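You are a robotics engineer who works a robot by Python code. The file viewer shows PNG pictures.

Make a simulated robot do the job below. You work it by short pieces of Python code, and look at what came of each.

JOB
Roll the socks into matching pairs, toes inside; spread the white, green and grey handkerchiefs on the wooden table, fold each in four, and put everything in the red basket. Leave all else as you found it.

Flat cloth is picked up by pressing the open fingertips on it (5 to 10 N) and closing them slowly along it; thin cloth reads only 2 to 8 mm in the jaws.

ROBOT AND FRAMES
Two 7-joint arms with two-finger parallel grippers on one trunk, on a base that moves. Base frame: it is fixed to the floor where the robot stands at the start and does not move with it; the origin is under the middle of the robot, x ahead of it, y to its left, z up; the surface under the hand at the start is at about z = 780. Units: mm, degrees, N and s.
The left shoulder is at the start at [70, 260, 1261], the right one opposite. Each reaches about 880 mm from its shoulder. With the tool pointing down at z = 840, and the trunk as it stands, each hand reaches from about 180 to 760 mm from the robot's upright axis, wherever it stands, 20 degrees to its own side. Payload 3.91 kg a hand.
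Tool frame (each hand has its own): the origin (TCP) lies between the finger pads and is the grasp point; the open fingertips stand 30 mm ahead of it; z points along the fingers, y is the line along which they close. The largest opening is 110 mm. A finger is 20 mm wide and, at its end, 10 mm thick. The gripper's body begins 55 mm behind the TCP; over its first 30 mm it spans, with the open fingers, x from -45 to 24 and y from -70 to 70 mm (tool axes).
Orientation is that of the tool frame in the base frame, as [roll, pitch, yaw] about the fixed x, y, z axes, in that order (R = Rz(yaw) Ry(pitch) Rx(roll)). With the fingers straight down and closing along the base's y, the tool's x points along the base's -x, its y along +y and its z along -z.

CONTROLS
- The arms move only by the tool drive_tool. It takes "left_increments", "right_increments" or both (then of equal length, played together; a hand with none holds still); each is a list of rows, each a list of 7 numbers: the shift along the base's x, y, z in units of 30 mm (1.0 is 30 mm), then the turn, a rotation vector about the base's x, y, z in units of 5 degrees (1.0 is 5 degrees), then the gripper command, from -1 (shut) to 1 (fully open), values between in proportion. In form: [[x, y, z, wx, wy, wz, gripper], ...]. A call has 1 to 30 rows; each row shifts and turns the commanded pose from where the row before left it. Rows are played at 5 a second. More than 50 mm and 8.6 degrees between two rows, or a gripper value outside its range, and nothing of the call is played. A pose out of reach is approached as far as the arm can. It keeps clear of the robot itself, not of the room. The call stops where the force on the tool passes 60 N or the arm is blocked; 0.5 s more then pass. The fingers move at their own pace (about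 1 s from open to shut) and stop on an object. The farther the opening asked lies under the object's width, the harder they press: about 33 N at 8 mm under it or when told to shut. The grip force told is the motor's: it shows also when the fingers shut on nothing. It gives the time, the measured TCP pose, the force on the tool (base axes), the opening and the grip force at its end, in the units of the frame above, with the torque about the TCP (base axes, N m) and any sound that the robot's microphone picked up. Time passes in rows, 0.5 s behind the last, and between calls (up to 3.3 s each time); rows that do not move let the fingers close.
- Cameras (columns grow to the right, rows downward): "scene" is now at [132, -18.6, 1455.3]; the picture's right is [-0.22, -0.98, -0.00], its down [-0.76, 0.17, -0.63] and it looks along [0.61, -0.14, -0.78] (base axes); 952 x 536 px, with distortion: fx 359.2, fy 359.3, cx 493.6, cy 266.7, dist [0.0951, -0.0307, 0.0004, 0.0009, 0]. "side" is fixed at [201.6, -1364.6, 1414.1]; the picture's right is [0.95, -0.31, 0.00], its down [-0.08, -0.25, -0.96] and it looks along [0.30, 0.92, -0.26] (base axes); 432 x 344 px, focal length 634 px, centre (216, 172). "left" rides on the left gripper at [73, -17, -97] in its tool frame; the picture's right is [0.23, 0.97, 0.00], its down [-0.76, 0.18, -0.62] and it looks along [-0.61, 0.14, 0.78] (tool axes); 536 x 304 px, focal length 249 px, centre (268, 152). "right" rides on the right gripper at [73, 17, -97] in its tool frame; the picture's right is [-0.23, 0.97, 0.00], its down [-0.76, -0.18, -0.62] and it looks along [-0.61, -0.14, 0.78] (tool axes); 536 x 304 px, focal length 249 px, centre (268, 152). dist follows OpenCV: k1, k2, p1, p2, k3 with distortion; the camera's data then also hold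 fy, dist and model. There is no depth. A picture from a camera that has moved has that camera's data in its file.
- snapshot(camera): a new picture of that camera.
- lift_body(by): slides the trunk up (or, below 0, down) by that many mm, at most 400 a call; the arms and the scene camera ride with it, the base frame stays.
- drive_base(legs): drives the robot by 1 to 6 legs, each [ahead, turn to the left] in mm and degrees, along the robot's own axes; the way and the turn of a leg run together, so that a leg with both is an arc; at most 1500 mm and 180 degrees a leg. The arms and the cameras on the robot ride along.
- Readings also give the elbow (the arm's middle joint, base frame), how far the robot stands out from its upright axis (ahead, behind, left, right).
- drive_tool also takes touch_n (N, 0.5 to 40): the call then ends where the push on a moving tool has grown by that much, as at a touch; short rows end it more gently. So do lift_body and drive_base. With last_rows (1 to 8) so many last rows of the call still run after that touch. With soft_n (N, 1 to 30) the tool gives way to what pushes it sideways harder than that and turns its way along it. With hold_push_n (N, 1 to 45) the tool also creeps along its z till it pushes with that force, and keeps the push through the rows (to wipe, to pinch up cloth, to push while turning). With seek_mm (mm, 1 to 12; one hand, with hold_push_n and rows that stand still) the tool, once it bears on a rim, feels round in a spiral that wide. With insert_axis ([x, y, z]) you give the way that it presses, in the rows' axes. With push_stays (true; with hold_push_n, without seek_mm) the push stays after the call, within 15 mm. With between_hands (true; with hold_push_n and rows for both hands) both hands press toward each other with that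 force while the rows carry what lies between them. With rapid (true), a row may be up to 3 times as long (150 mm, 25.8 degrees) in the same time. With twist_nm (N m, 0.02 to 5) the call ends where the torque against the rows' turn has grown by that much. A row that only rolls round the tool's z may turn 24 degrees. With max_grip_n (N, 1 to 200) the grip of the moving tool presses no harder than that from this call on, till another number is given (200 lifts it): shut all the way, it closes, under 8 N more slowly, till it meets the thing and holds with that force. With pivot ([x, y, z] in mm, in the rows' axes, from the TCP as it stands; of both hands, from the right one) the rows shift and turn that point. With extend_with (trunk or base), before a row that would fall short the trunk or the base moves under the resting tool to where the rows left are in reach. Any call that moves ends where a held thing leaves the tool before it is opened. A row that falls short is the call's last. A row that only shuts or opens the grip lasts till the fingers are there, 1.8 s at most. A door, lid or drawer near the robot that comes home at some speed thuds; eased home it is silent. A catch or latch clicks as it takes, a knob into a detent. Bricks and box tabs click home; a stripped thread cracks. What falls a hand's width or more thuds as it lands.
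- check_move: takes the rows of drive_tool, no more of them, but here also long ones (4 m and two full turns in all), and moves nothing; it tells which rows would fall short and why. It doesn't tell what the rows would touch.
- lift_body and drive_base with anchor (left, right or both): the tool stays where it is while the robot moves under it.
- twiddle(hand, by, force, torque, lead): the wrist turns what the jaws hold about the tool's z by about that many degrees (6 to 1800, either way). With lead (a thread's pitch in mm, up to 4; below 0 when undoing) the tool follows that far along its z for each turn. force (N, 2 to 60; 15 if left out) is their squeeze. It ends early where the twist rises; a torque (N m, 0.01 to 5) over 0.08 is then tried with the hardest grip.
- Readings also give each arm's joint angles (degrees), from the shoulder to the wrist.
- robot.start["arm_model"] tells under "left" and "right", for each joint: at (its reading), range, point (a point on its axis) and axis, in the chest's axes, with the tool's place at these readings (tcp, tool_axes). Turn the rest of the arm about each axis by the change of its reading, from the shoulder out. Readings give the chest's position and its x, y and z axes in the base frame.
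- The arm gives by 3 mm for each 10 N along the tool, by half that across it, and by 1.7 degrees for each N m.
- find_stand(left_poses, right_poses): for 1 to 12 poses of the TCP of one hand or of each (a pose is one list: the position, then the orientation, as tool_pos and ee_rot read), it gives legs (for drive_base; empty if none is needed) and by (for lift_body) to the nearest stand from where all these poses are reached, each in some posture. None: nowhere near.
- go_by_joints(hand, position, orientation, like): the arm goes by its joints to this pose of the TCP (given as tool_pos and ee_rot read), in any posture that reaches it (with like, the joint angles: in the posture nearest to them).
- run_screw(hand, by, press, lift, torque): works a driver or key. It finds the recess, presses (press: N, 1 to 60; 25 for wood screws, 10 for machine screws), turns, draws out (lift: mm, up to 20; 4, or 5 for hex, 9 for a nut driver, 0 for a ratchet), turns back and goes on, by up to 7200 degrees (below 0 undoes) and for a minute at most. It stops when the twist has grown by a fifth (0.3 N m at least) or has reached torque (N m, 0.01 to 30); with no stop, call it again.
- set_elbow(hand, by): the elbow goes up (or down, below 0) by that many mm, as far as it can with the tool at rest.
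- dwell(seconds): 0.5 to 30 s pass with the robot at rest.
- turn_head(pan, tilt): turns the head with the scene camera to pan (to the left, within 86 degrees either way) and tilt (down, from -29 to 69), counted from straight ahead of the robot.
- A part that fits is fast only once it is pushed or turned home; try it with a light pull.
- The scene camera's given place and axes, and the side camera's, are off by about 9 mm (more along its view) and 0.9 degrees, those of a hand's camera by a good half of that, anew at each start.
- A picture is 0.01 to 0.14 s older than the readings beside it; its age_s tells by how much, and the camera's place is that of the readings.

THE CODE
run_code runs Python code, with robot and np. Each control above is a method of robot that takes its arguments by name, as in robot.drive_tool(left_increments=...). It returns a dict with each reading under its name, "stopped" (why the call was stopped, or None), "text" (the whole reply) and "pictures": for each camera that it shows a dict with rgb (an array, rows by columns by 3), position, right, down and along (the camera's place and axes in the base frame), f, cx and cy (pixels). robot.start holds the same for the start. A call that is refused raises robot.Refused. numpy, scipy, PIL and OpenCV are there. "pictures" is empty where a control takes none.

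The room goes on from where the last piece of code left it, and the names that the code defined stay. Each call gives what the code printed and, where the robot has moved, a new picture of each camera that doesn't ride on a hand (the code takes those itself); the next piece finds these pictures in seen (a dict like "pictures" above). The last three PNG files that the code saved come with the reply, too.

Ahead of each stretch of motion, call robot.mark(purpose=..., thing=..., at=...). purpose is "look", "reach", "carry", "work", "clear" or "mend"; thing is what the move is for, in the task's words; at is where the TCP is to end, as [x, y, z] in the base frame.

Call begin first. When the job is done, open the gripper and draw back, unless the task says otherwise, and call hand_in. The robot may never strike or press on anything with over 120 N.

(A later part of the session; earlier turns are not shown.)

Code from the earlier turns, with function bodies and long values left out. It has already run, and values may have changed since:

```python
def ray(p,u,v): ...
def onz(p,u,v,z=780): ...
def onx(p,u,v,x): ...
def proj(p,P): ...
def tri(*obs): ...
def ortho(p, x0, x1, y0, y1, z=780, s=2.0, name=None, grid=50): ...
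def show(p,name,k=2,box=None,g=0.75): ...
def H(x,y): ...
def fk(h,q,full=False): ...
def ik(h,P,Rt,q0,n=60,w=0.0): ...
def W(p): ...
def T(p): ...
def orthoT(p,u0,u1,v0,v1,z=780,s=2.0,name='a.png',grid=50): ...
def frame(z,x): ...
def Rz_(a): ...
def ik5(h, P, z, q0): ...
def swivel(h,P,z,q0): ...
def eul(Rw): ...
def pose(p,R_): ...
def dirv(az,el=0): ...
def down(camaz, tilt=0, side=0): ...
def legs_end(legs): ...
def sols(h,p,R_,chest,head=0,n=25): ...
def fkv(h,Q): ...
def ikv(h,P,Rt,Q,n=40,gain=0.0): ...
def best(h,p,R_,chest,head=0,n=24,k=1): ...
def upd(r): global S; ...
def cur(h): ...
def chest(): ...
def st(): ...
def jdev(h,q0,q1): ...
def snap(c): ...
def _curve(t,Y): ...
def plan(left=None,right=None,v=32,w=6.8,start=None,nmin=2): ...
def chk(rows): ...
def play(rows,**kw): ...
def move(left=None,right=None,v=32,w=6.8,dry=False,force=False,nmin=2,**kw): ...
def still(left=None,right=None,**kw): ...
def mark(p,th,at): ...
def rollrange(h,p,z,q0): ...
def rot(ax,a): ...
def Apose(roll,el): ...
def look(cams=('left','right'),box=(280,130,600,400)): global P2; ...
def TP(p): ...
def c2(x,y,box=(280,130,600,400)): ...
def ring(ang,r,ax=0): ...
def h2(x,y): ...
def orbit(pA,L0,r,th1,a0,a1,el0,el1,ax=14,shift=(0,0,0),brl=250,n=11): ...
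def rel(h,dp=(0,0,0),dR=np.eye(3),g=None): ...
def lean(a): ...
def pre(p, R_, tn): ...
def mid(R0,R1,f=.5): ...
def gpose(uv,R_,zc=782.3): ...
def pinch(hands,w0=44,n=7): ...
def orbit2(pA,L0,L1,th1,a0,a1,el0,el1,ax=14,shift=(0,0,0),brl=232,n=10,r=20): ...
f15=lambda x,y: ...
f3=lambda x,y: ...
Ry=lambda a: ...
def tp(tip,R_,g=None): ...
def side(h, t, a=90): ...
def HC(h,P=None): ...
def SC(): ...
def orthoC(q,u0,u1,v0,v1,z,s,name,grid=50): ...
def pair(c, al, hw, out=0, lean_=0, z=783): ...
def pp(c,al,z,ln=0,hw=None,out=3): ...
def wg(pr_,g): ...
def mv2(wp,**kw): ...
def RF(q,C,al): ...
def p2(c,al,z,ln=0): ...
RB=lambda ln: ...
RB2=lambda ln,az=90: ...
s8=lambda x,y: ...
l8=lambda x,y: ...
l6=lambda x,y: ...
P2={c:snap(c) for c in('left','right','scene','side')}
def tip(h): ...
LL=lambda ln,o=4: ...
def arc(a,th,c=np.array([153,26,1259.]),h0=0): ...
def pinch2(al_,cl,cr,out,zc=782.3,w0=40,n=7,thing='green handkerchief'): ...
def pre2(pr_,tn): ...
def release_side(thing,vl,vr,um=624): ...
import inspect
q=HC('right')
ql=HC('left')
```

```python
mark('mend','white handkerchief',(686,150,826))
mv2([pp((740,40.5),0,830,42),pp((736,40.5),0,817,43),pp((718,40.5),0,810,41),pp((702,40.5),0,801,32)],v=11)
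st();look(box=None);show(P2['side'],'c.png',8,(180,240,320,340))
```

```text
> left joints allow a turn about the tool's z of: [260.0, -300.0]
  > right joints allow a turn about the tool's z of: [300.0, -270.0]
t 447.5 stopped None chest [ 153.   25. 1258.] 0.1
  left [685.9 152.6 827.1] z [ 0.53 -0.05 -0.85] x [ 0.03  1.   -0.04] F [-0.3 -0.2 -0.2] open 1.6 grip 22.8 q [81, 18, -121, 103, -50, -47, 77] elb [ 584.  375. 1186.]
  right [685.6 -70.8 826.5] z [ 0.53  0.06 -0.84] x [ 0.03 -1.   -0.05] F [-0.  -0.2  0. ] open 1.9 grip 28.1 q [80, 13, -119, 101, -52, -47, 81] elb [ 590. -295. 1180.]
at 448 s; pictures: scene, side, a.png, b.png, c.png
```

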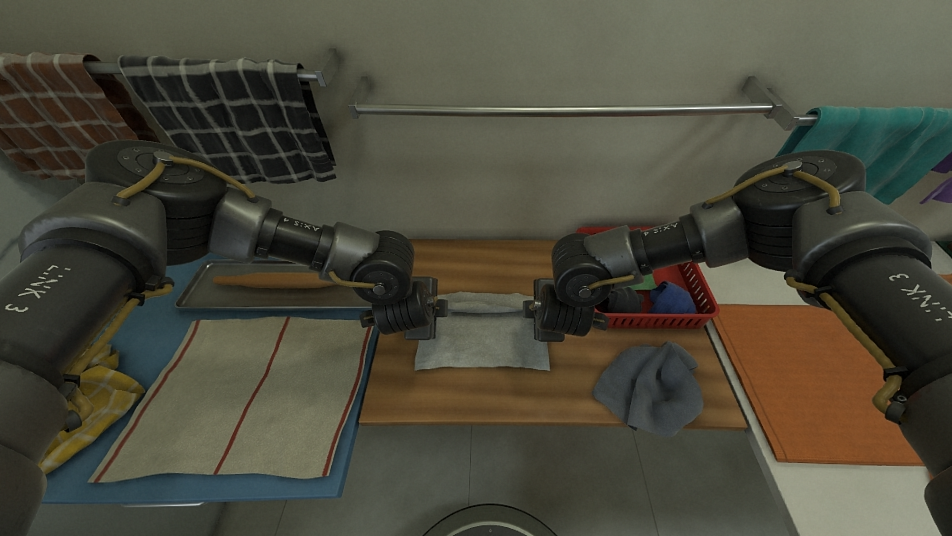

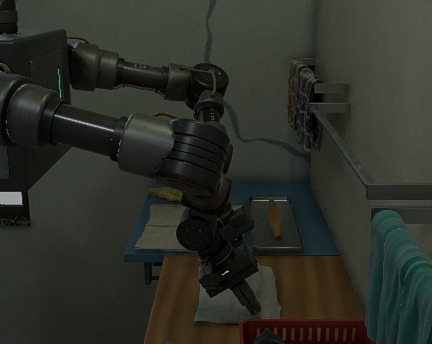

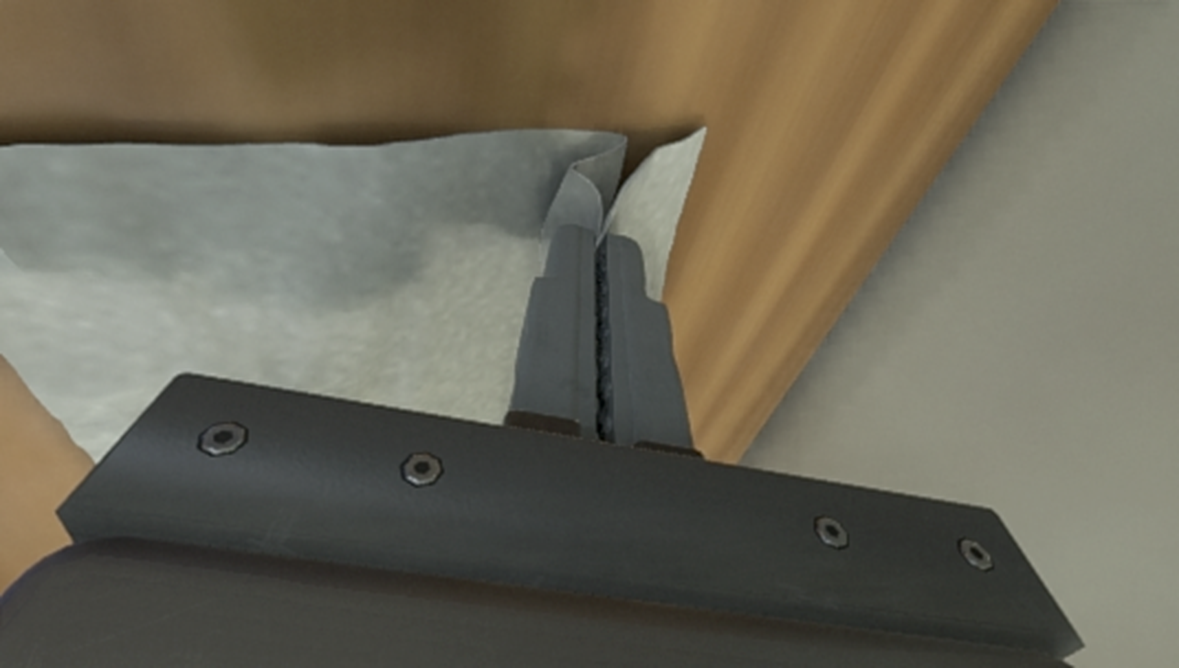

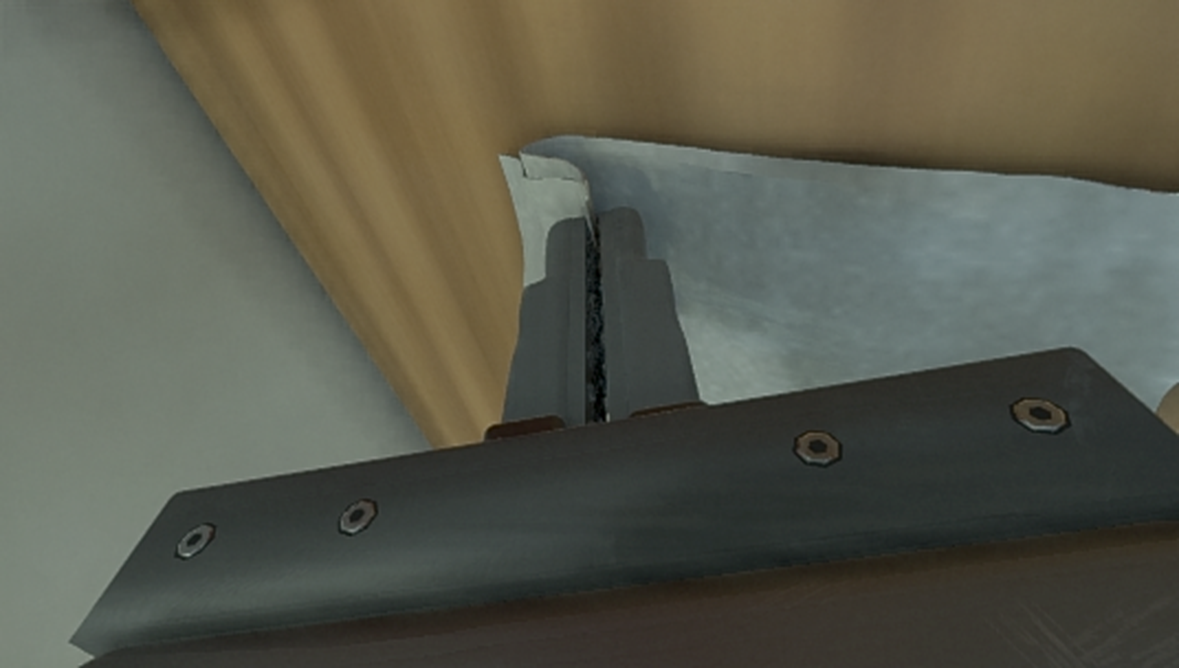

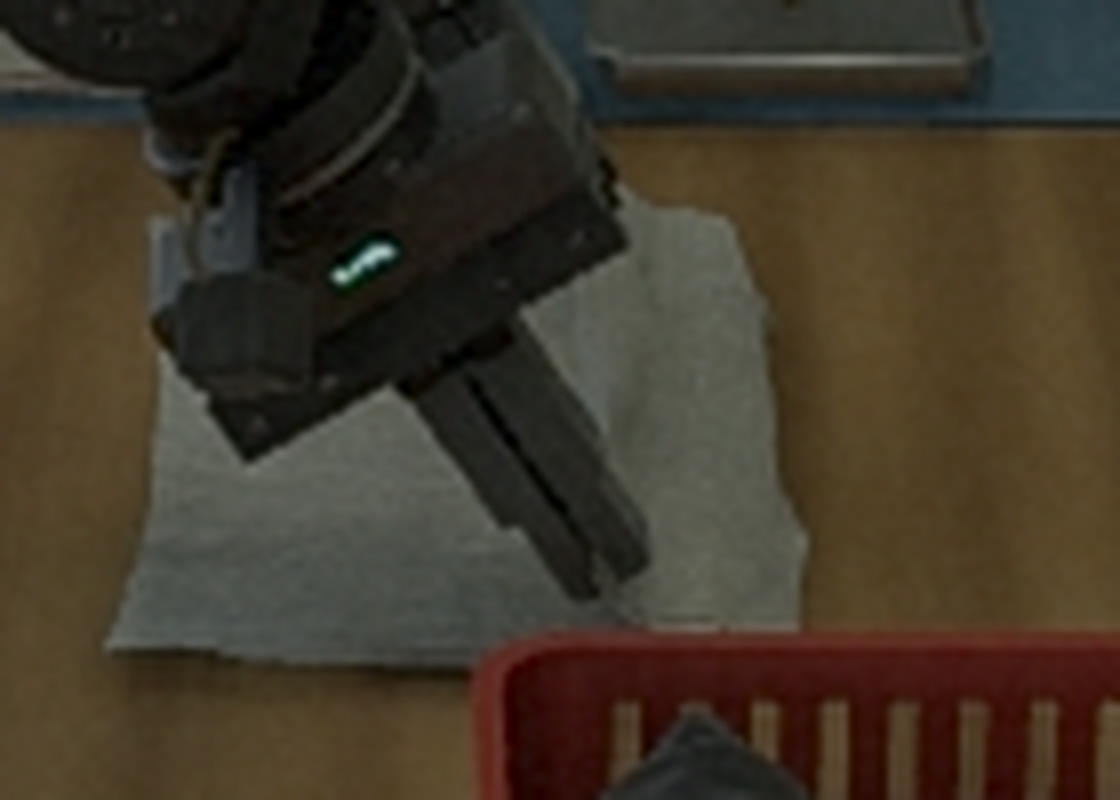

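```python
q=SC();print([onz(q,*p,782).round() for p in[(416,370),(483,368),(550,372)]])
mark('mend','white handkerchief',(748,150,815))
mv2([pp((709,40.5),0,792,30),pp((730,40.5),0,788,26),pp((758,40.5),0,787,20)],v=11)
st();look(box=None);show(P2['side'],'c.png',8,(180,240,320,340))
```

```text
[array([577., 172., 782.]), array([581.,  43., 782.]), array([573., -86., 782.])]
  > left joints allow a turn about the tool's z of: [250.0, -300.0]
  > right joints allow a turn about the tool's z of: [290.0, -250.0]
t 449.4 stopped None chest [ 153.   26. 1259.] 0.1
  left [747.9 151.9 815.1] z [ 0.34 -0.06 -0.94] x [ 0.02  1.   -0.05] F [-0.6 -0.2  0.6] open 1.6 grip 22.9 q [81, 15, -117, 82, -49, -22, 65] elb [ 588.  357. 1188.]
  right [747.8 -70.9 814.5] z [ 0.33  0.05 -0.94] x [ 0.01 -1.   -0.05] F [-0.5 -0.2  0.3] open 1.9 grip 27.7 q [81, 11, -117, 80, -50, -21, 68] elb [ 594. -276. 1186.]
at 450 s; pictures: scene, side, a.png, b.png, c.png
```

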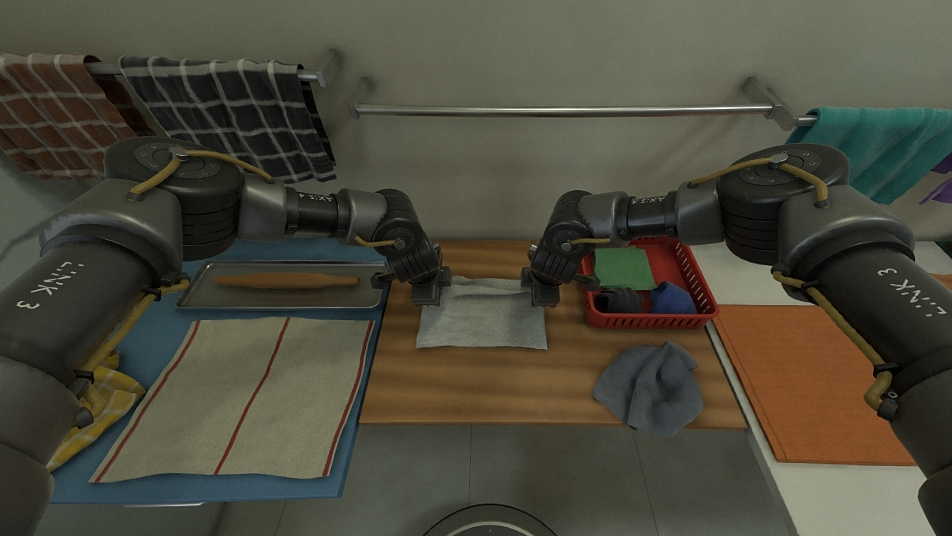

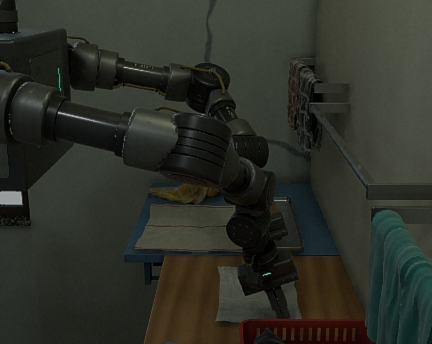

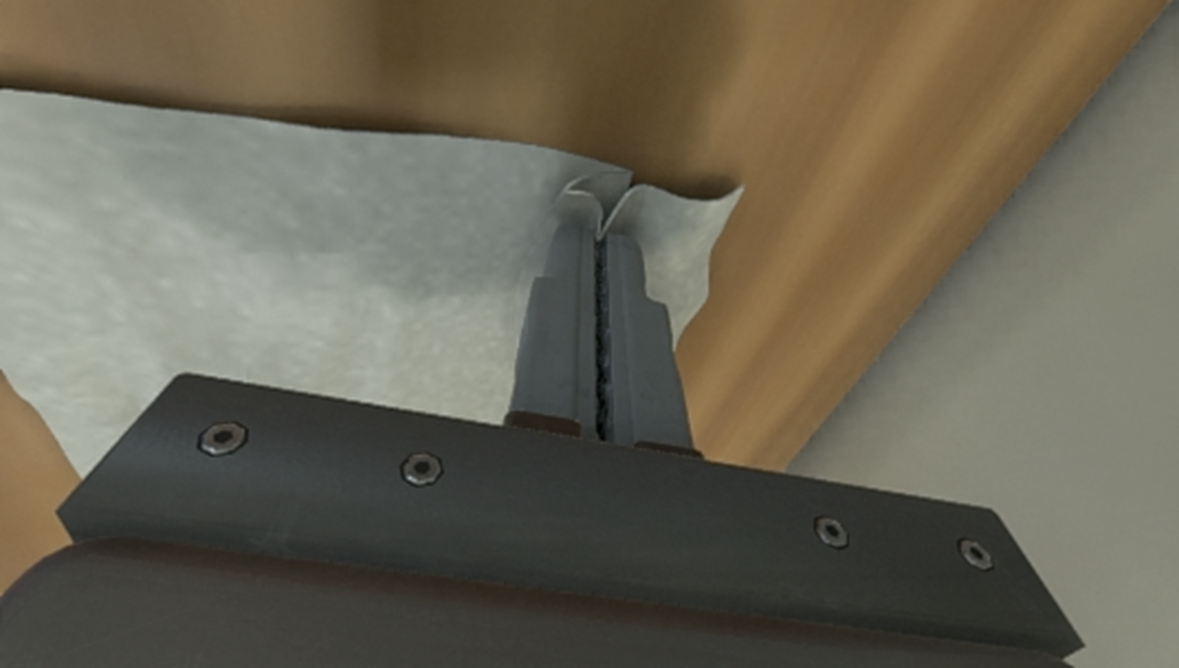

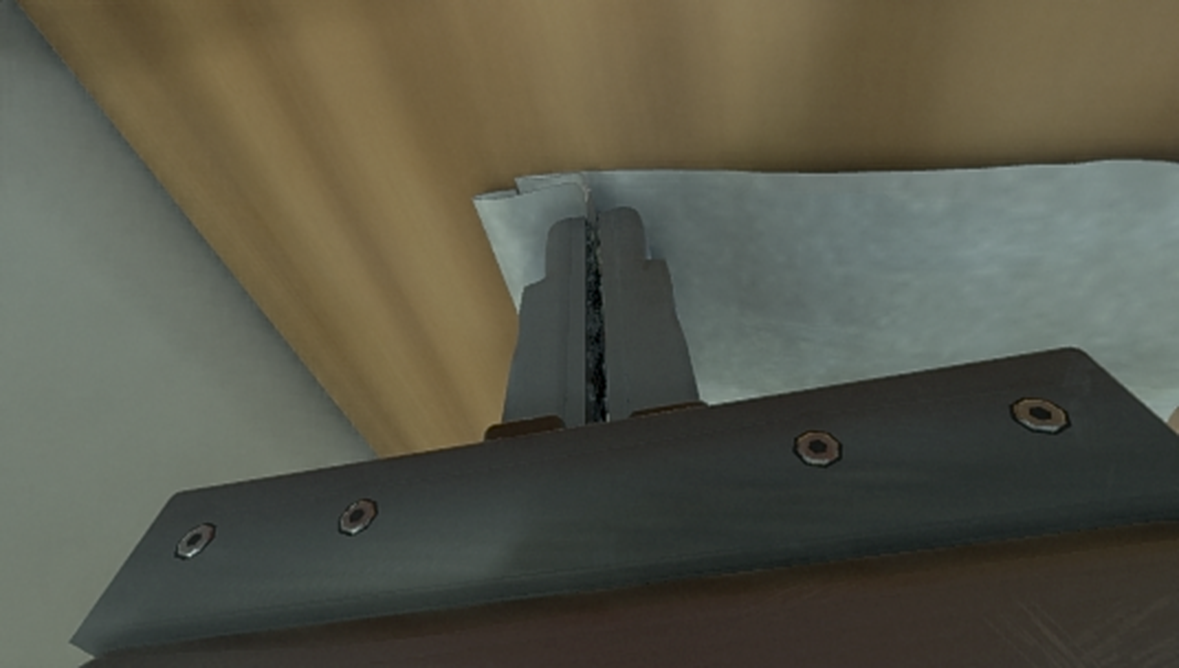

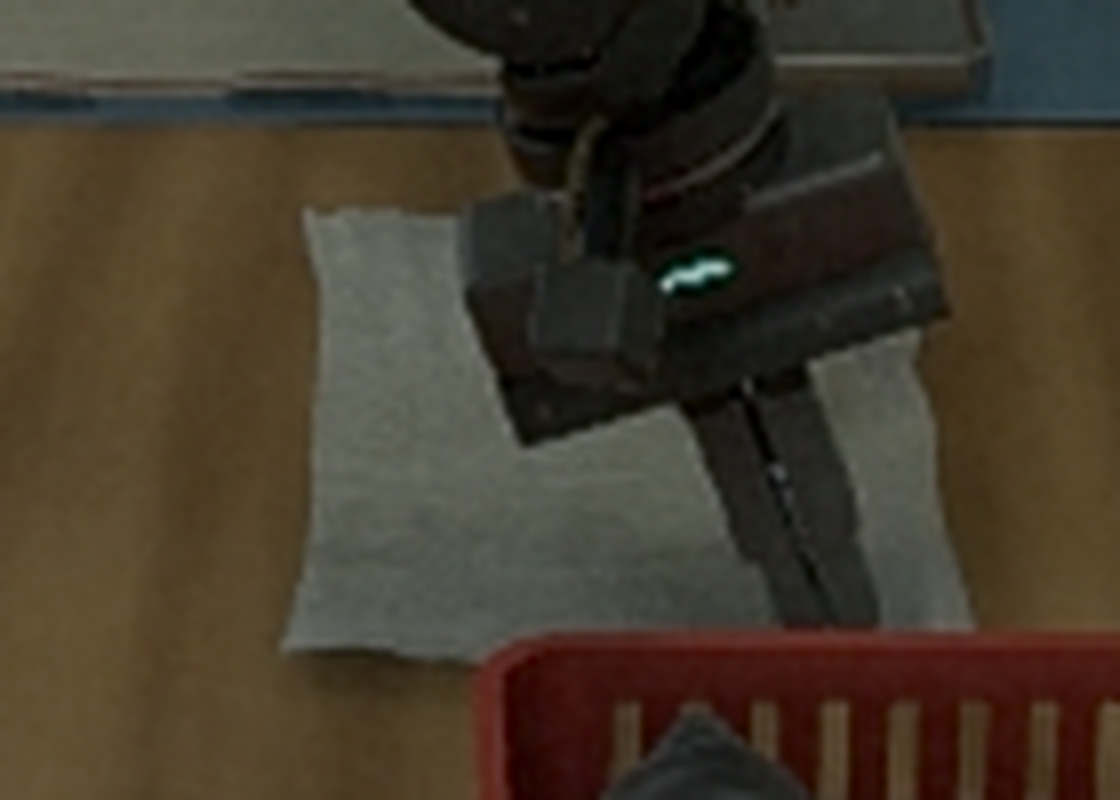

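```python
q=SC();print([onz(q,*p,782).round() for p in[(417,348),(483,347),(548,350)]])
mark('mend','white handkerchief',(778,150,826))
mv2([pp((759,40.5),0,799,24),pp((772,40.5),0,802,28),pp((794,40.5),0,800,32)],v=10)
st();look(box=None);show(P2['side'],'c.png',8,(180,240,320,340))
```

```text
[array([623., 177., 782.]), array([625.,  45., 782.]), array([619., -86., 782.])]
  > left joints allow a turn about the tool's z of: [250.0, -280.0]
  > right joints allow a turn about the tool's z of: [270.0, -250.0]
t 451.2 stopped None chest [ 153.   26. 1259.] 0.1
  left [777.7 152.2 825.1] z [ 0.53 -0.05 -0.85] x [ 0.03  1.   -0.04] F [-0.3 -0.  -0.3] open 1.6 grip 23.1 q [82, 15, -120, 84, -41, -33, 63] elb [ 588.  359. 1189.]
  right [778.3 -71.5 825.8] z [ 0.53  0.05 -0.85] x [ 0.03 -1.   -0.04] F [-0.6 -0.2  0.1] open 1.9 grip 27.9 q [81, 12, -119, 82, -43, -34, 65] elb [ 592. -283. 1184.]
at 451 s; pictures: scene, side, a.png, b.png, c.png
```

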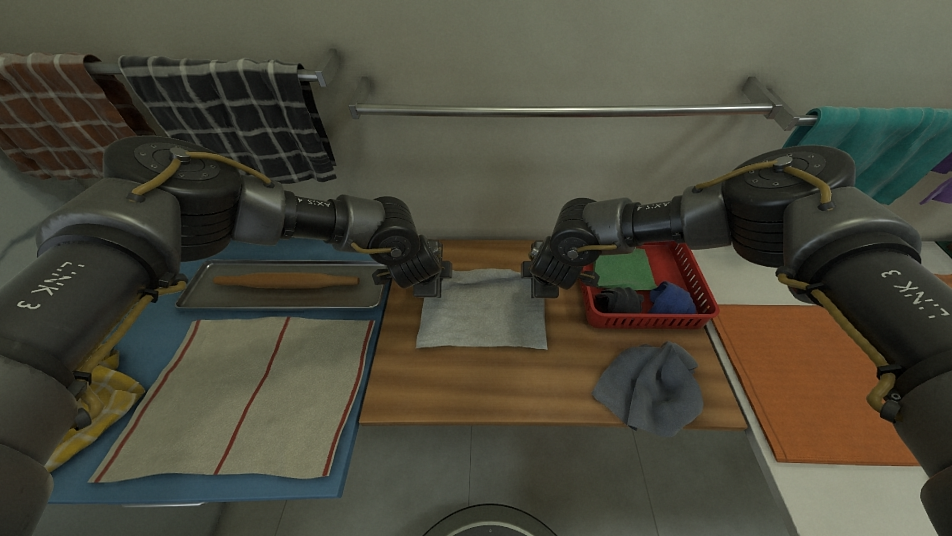

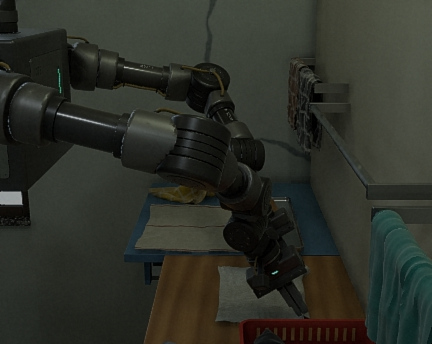

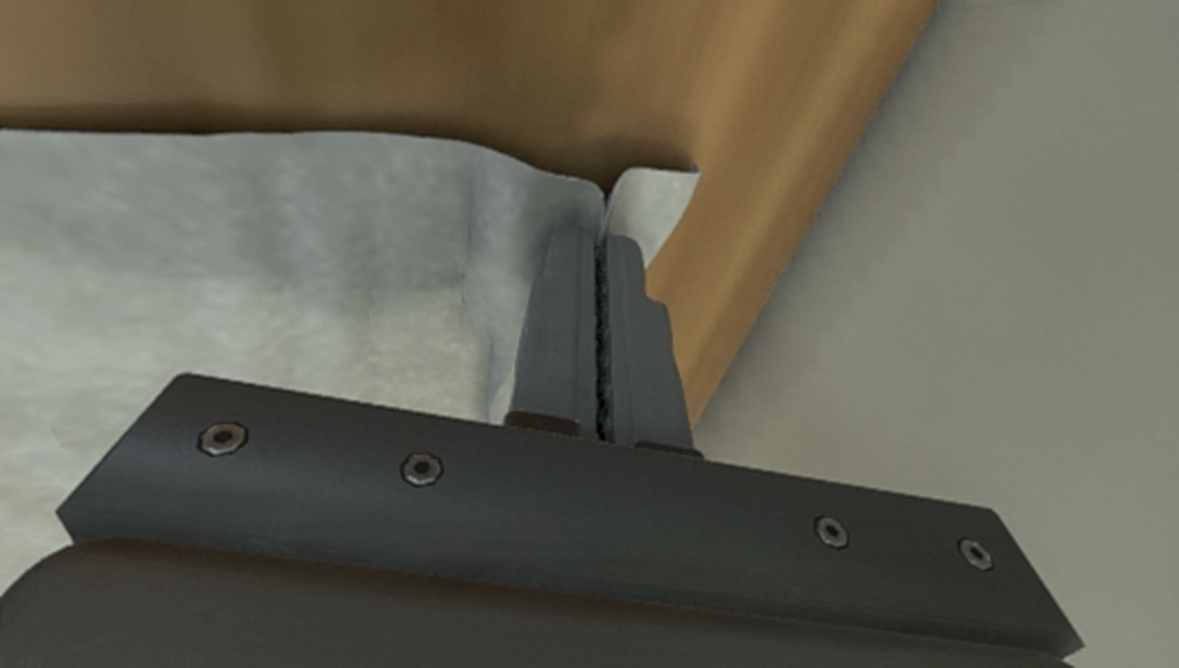

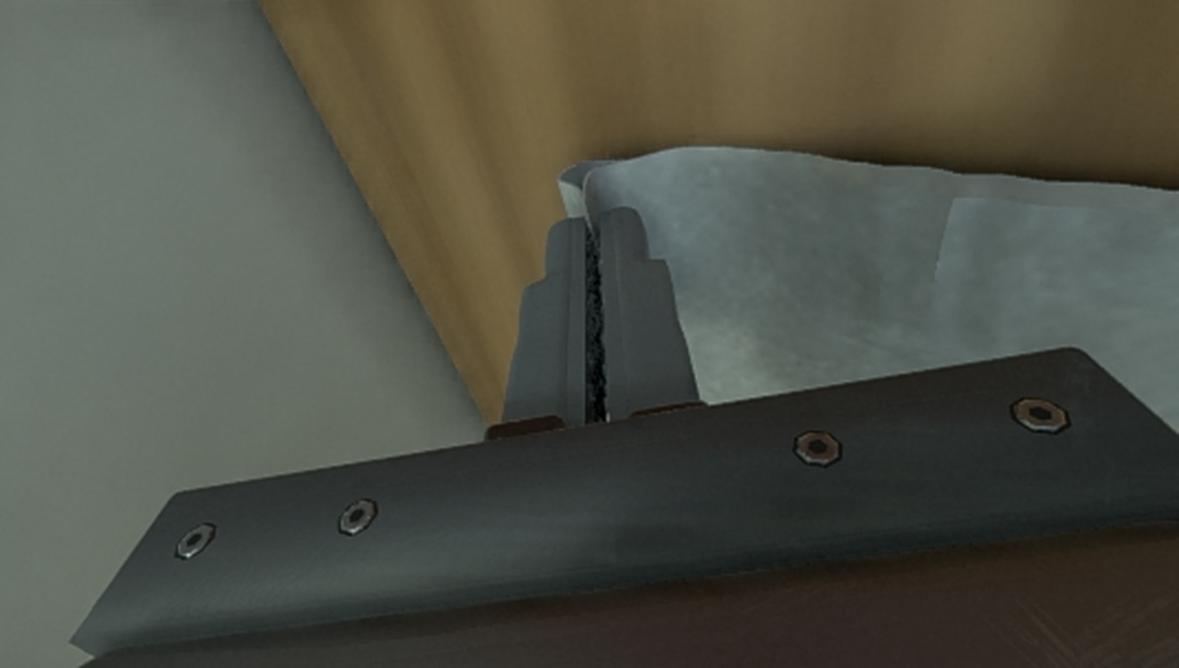

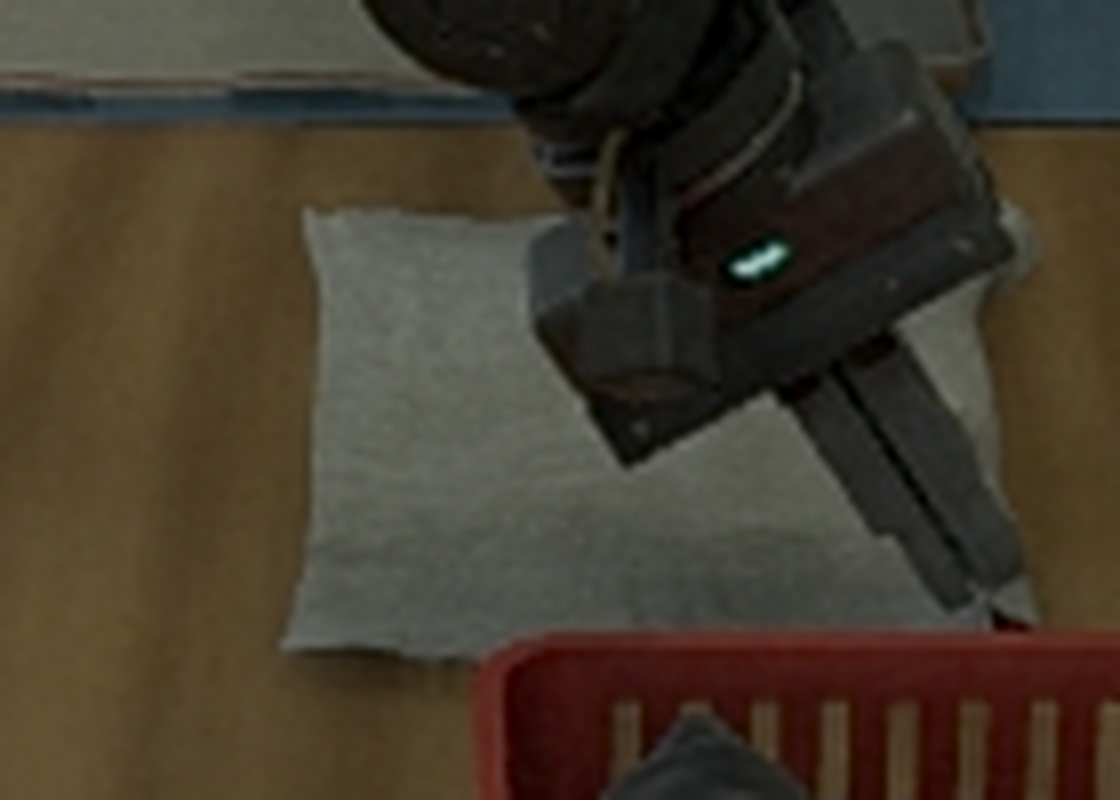

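```python
mark('mend','white handkerchief',(765,150,865))
mv2([pp((788,40.5),0,820,36),pp((783,40.5),0,843,41)],v=14)
st();look(box=None);show(P2['side'],'c.png',8,(180,240,320,340))
```

```text
> left joints allow a turn about the tool's z of: [260.0, -280.0]
  > right joints allow a turn about the tool's z of: [280.0, -260.0]
t 452.4 stopped None chest [ 153.   26. 1258.] 0.1
  left [763.  151.6 865.6] z [ 0.66 -0.06 -0.75] x [ 0.03  1.   -0.04] F [-0.3 -0.3 -0.5] open 1.6 grip 23.0 q [85, 18, -121, 96, -41, -47, 68] elb [ 587.  376. 1208.]
  right [762.5 -70.7 865.7] z [ 0.66  0.06 -0.75] x [ 0.04 -1.   -0.04] F [-0.7 -0.1  0. ] open 1.9 grip 28.1 q [84, 14, -120, 94, -45, -47, 71] elb [ 593. -296. 1204.]
at 453 s; pictures: scene, side, a.png, b.png, c.png
```

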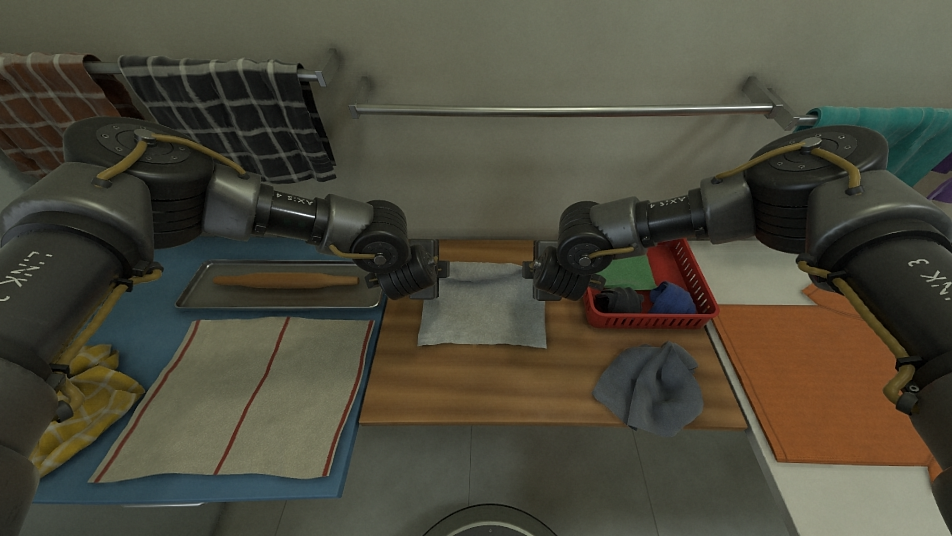

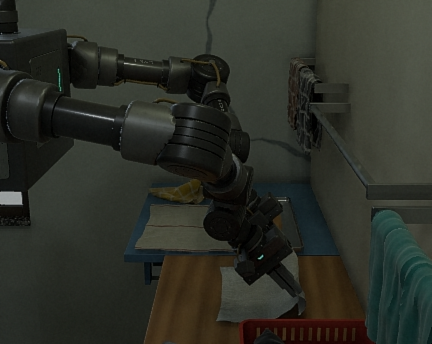

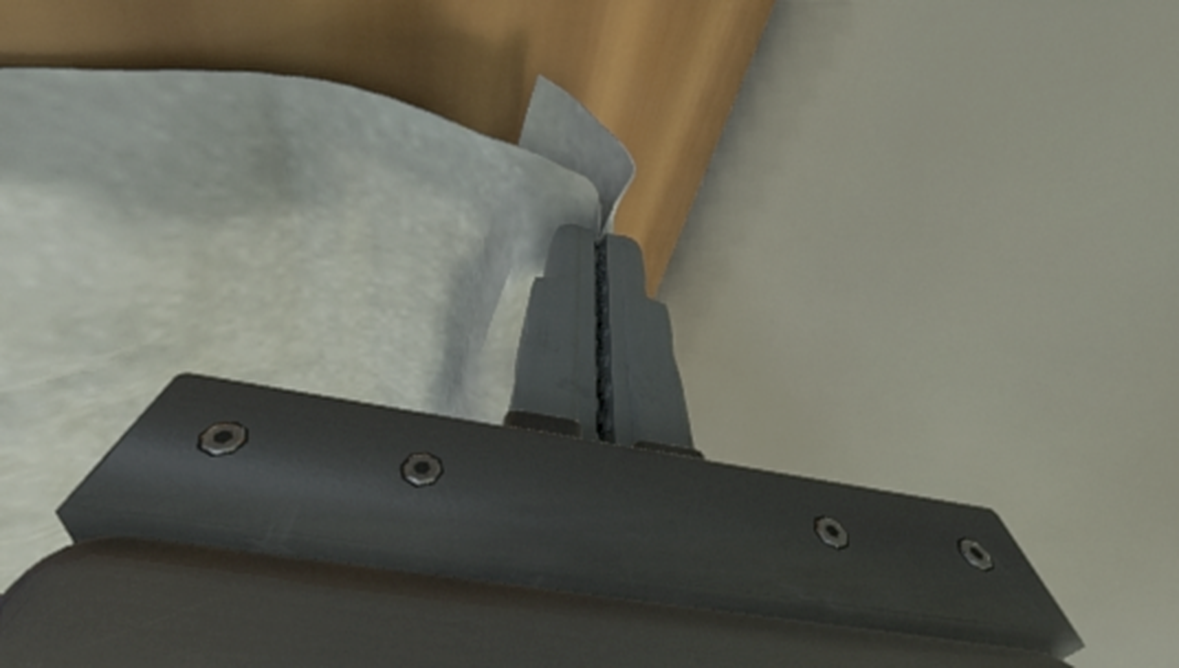

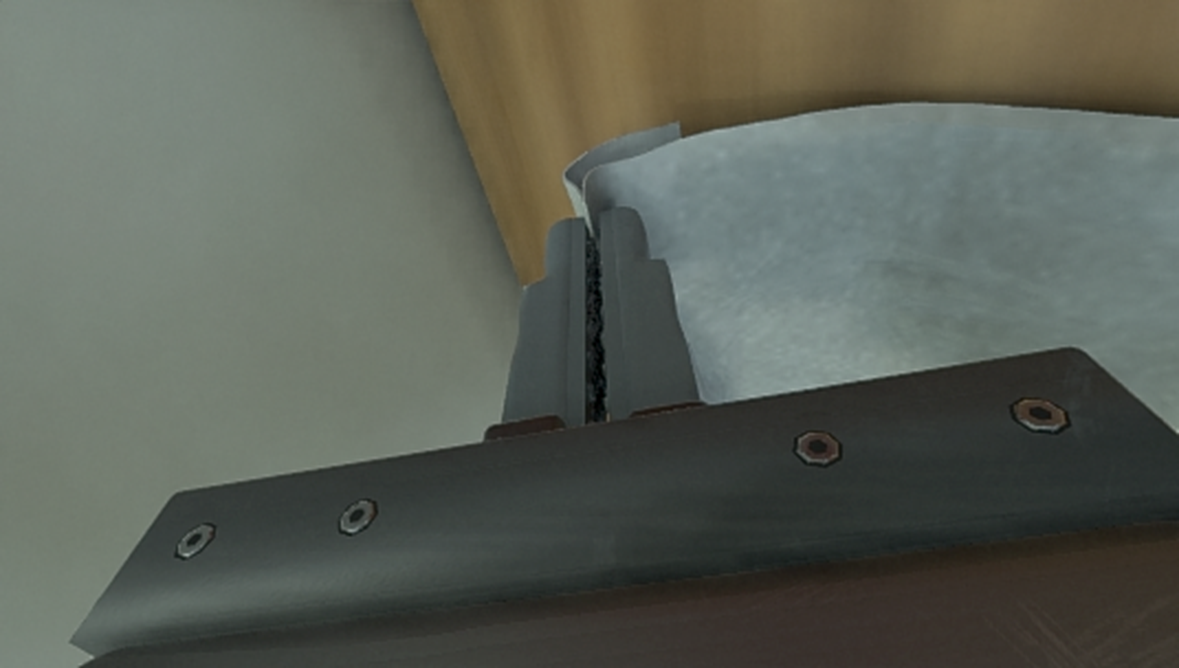

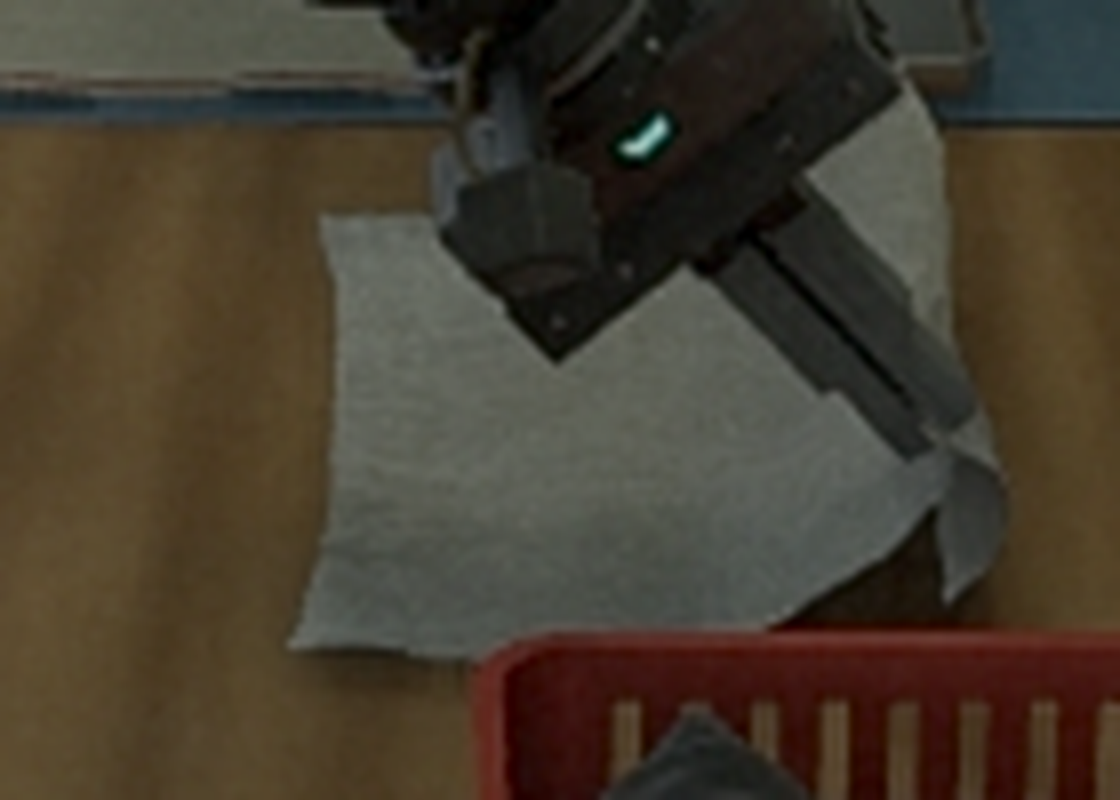

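```python
mark('mend','white handkerchief',(742,150,818))
mv2([pp((787,40.5),0,830,42),pp((784,40.5),0,817,43),pp((766,40.5),0,810,41),pp((751,40.5),0,801,32),pp((755,40.5),0,791,22)],v=11)
st();look(box=(380,230,580,380))
orthoC(HC('left'),600,900,20,220,783,3,'d.png',25);orthoC(HC('right'),600,900,-130,70,783,3,'e.png',25)
```

```text
> left joints allow a turn about the tool's z of: [250.0, -300.0]
  > right joints allow a turn about the tool's z of: [290.0, -260.0]
t 454.6 stopped None chest [ 153.   26. 1259.] 0.1
  left [744.2 152.6 818.9] z [ 0.37 -0.05 -0.93] x [ 0.02  1.   -0.05] F [-0.5 -0.4  0.7] open 1.6 grip 23.1 q [82, 15, -118, 85, -48, -25, 66] elb [ 588.  360. 1190.]
  right [744.1 -71.2 818.4] z [ 0.37  0.05 -0.93] x [ 0.02 -1.   -0.05] F [-0.4  0.1 -0.1] open 1.9 grip 29.0 q [81, 12, -116, 82, -50, -25, 68] elb [ 592. -283. 1185.]
at 455 s; pictures: scene, side, c.png, d.png, e.png
```

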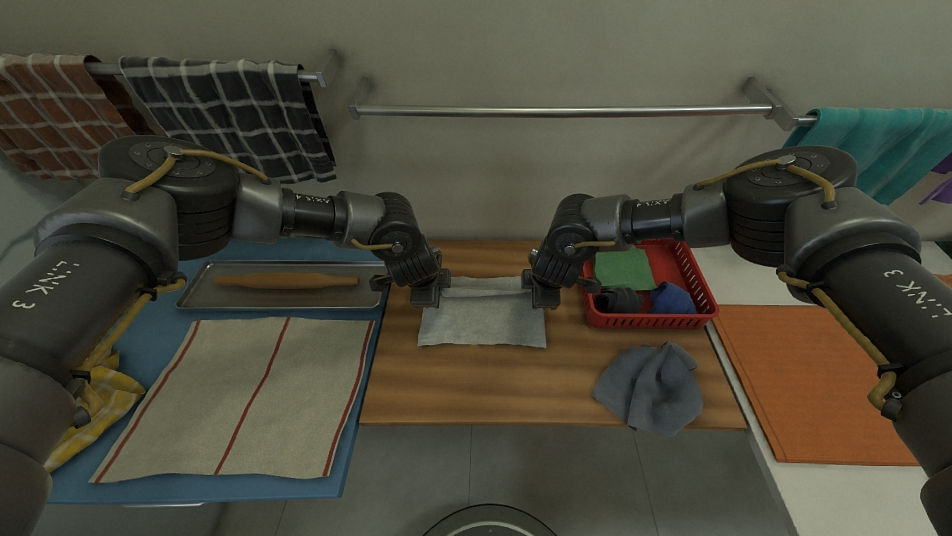

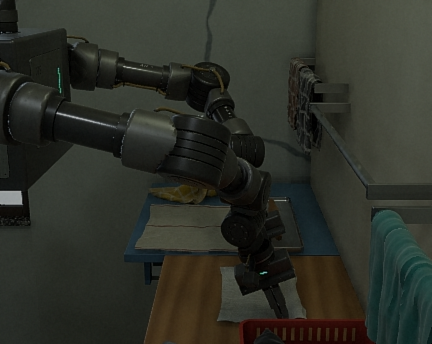

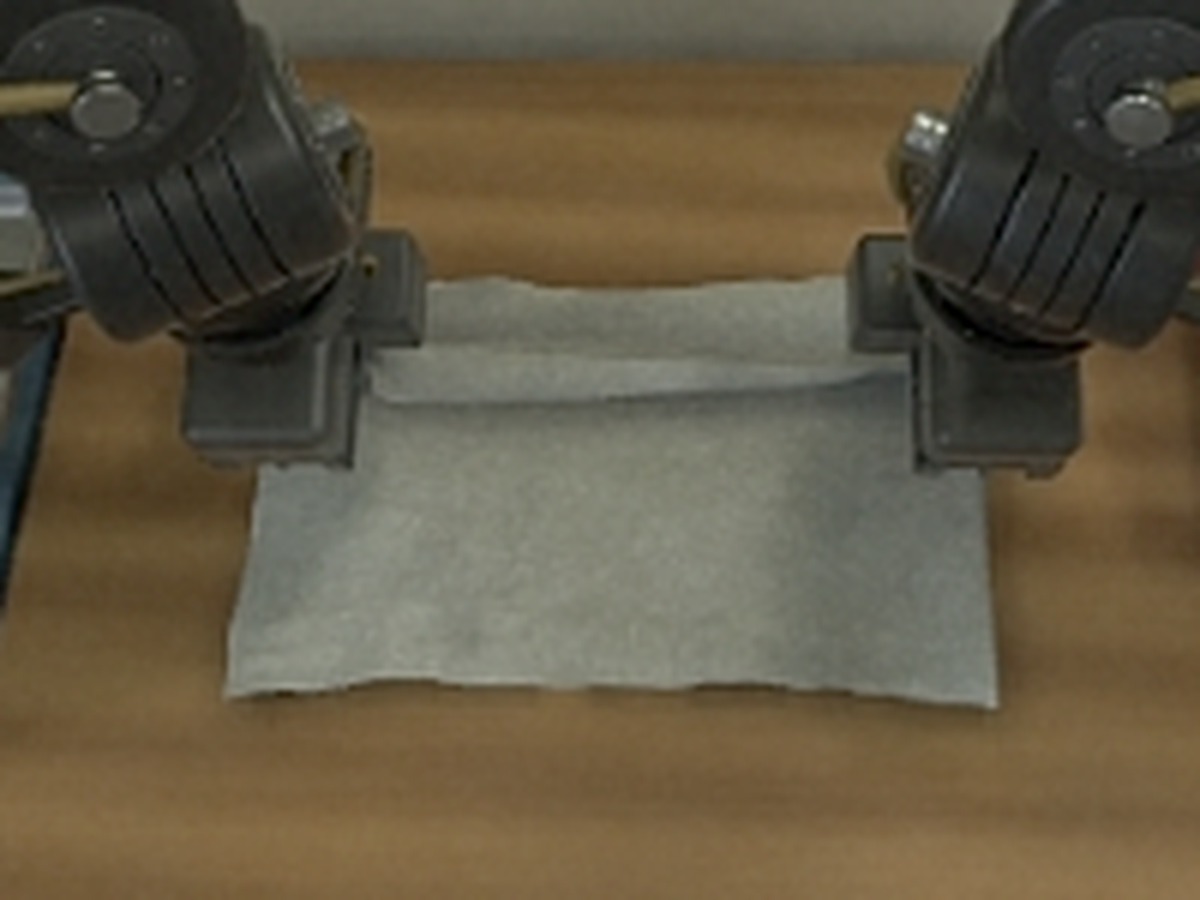

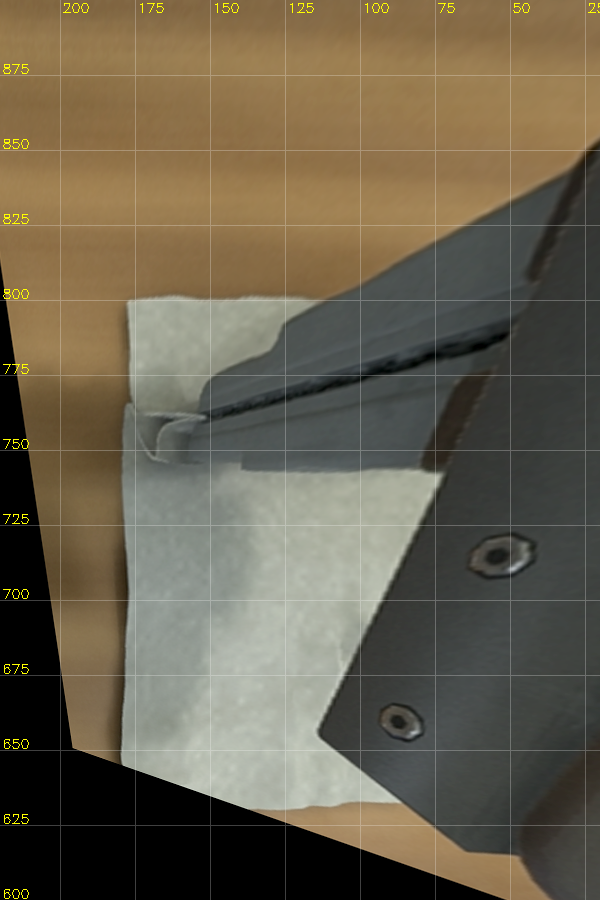

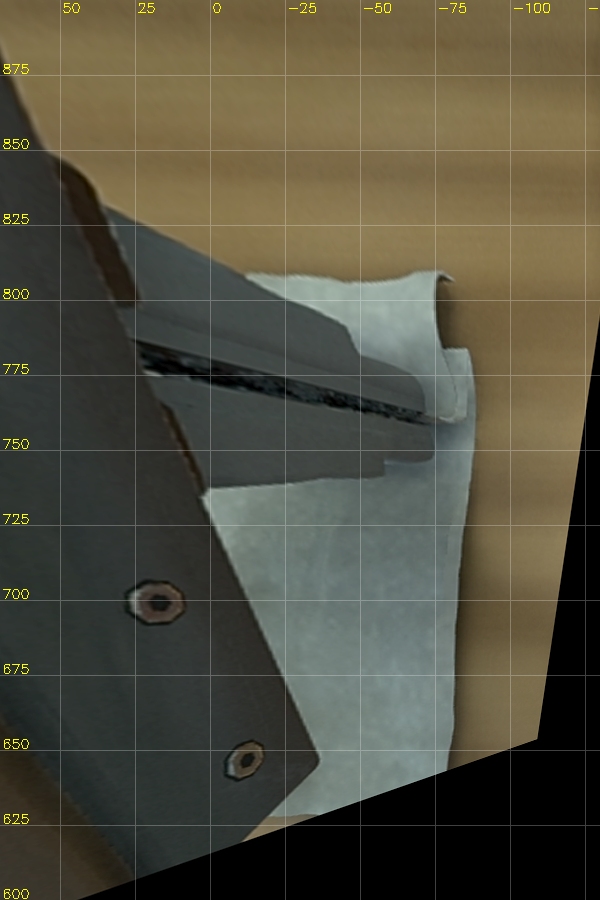

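```python
mark('mend','white handkerchief',(783,125,838))
mv2([wg(pp((755,40.5),0,792,22),12),wg(pp((756,40.5),0,797,22),20),wg(pp((760,40.5),0,812,23),20),wg(pp((780,43),0,820,26,95),12),wg(pp((798,45),0,812,28,82),0)],v=10)
st();look(box=(380,230,580,380))
orthoC(HC('left'),600,900,20,220,783,3,'d.png',25);orthoC(HC('right'),600,900,-130,70,783,3,'e.png',25)
```

```text
> left joints allow a turn about the tool's z of: [250.0, -280.0]
  > right joints allow a turn about the tool's z of: [270.0, -260.0]
t 456.9 stopped None chest [ 153.   26. 1259.] 0.1
  left [784.2 128.6 837.8] z [ 0.47 -0.05 -0.88] x [ 0.03  1.   -0.05] F [-0.4 -0.1  0. ] open 0.0 grip 25.0 q [83, 11, -118, 79, -46, -26, 65] elb [ 594.  335. 1198.]
  right [784.  -38.5 838.8] z [ 0.47  0.05 -0.88] x [ 0.02 -1.   -0.05] F [-0.1 -0.8  0. ] open 0.0 grip 24.2 q [82, 6, -116, 76, -49, -26, 67] elb [ 596. -249. 1192.]
at 457 s; pictures: scene, side, c.png, d.png, e.png
```

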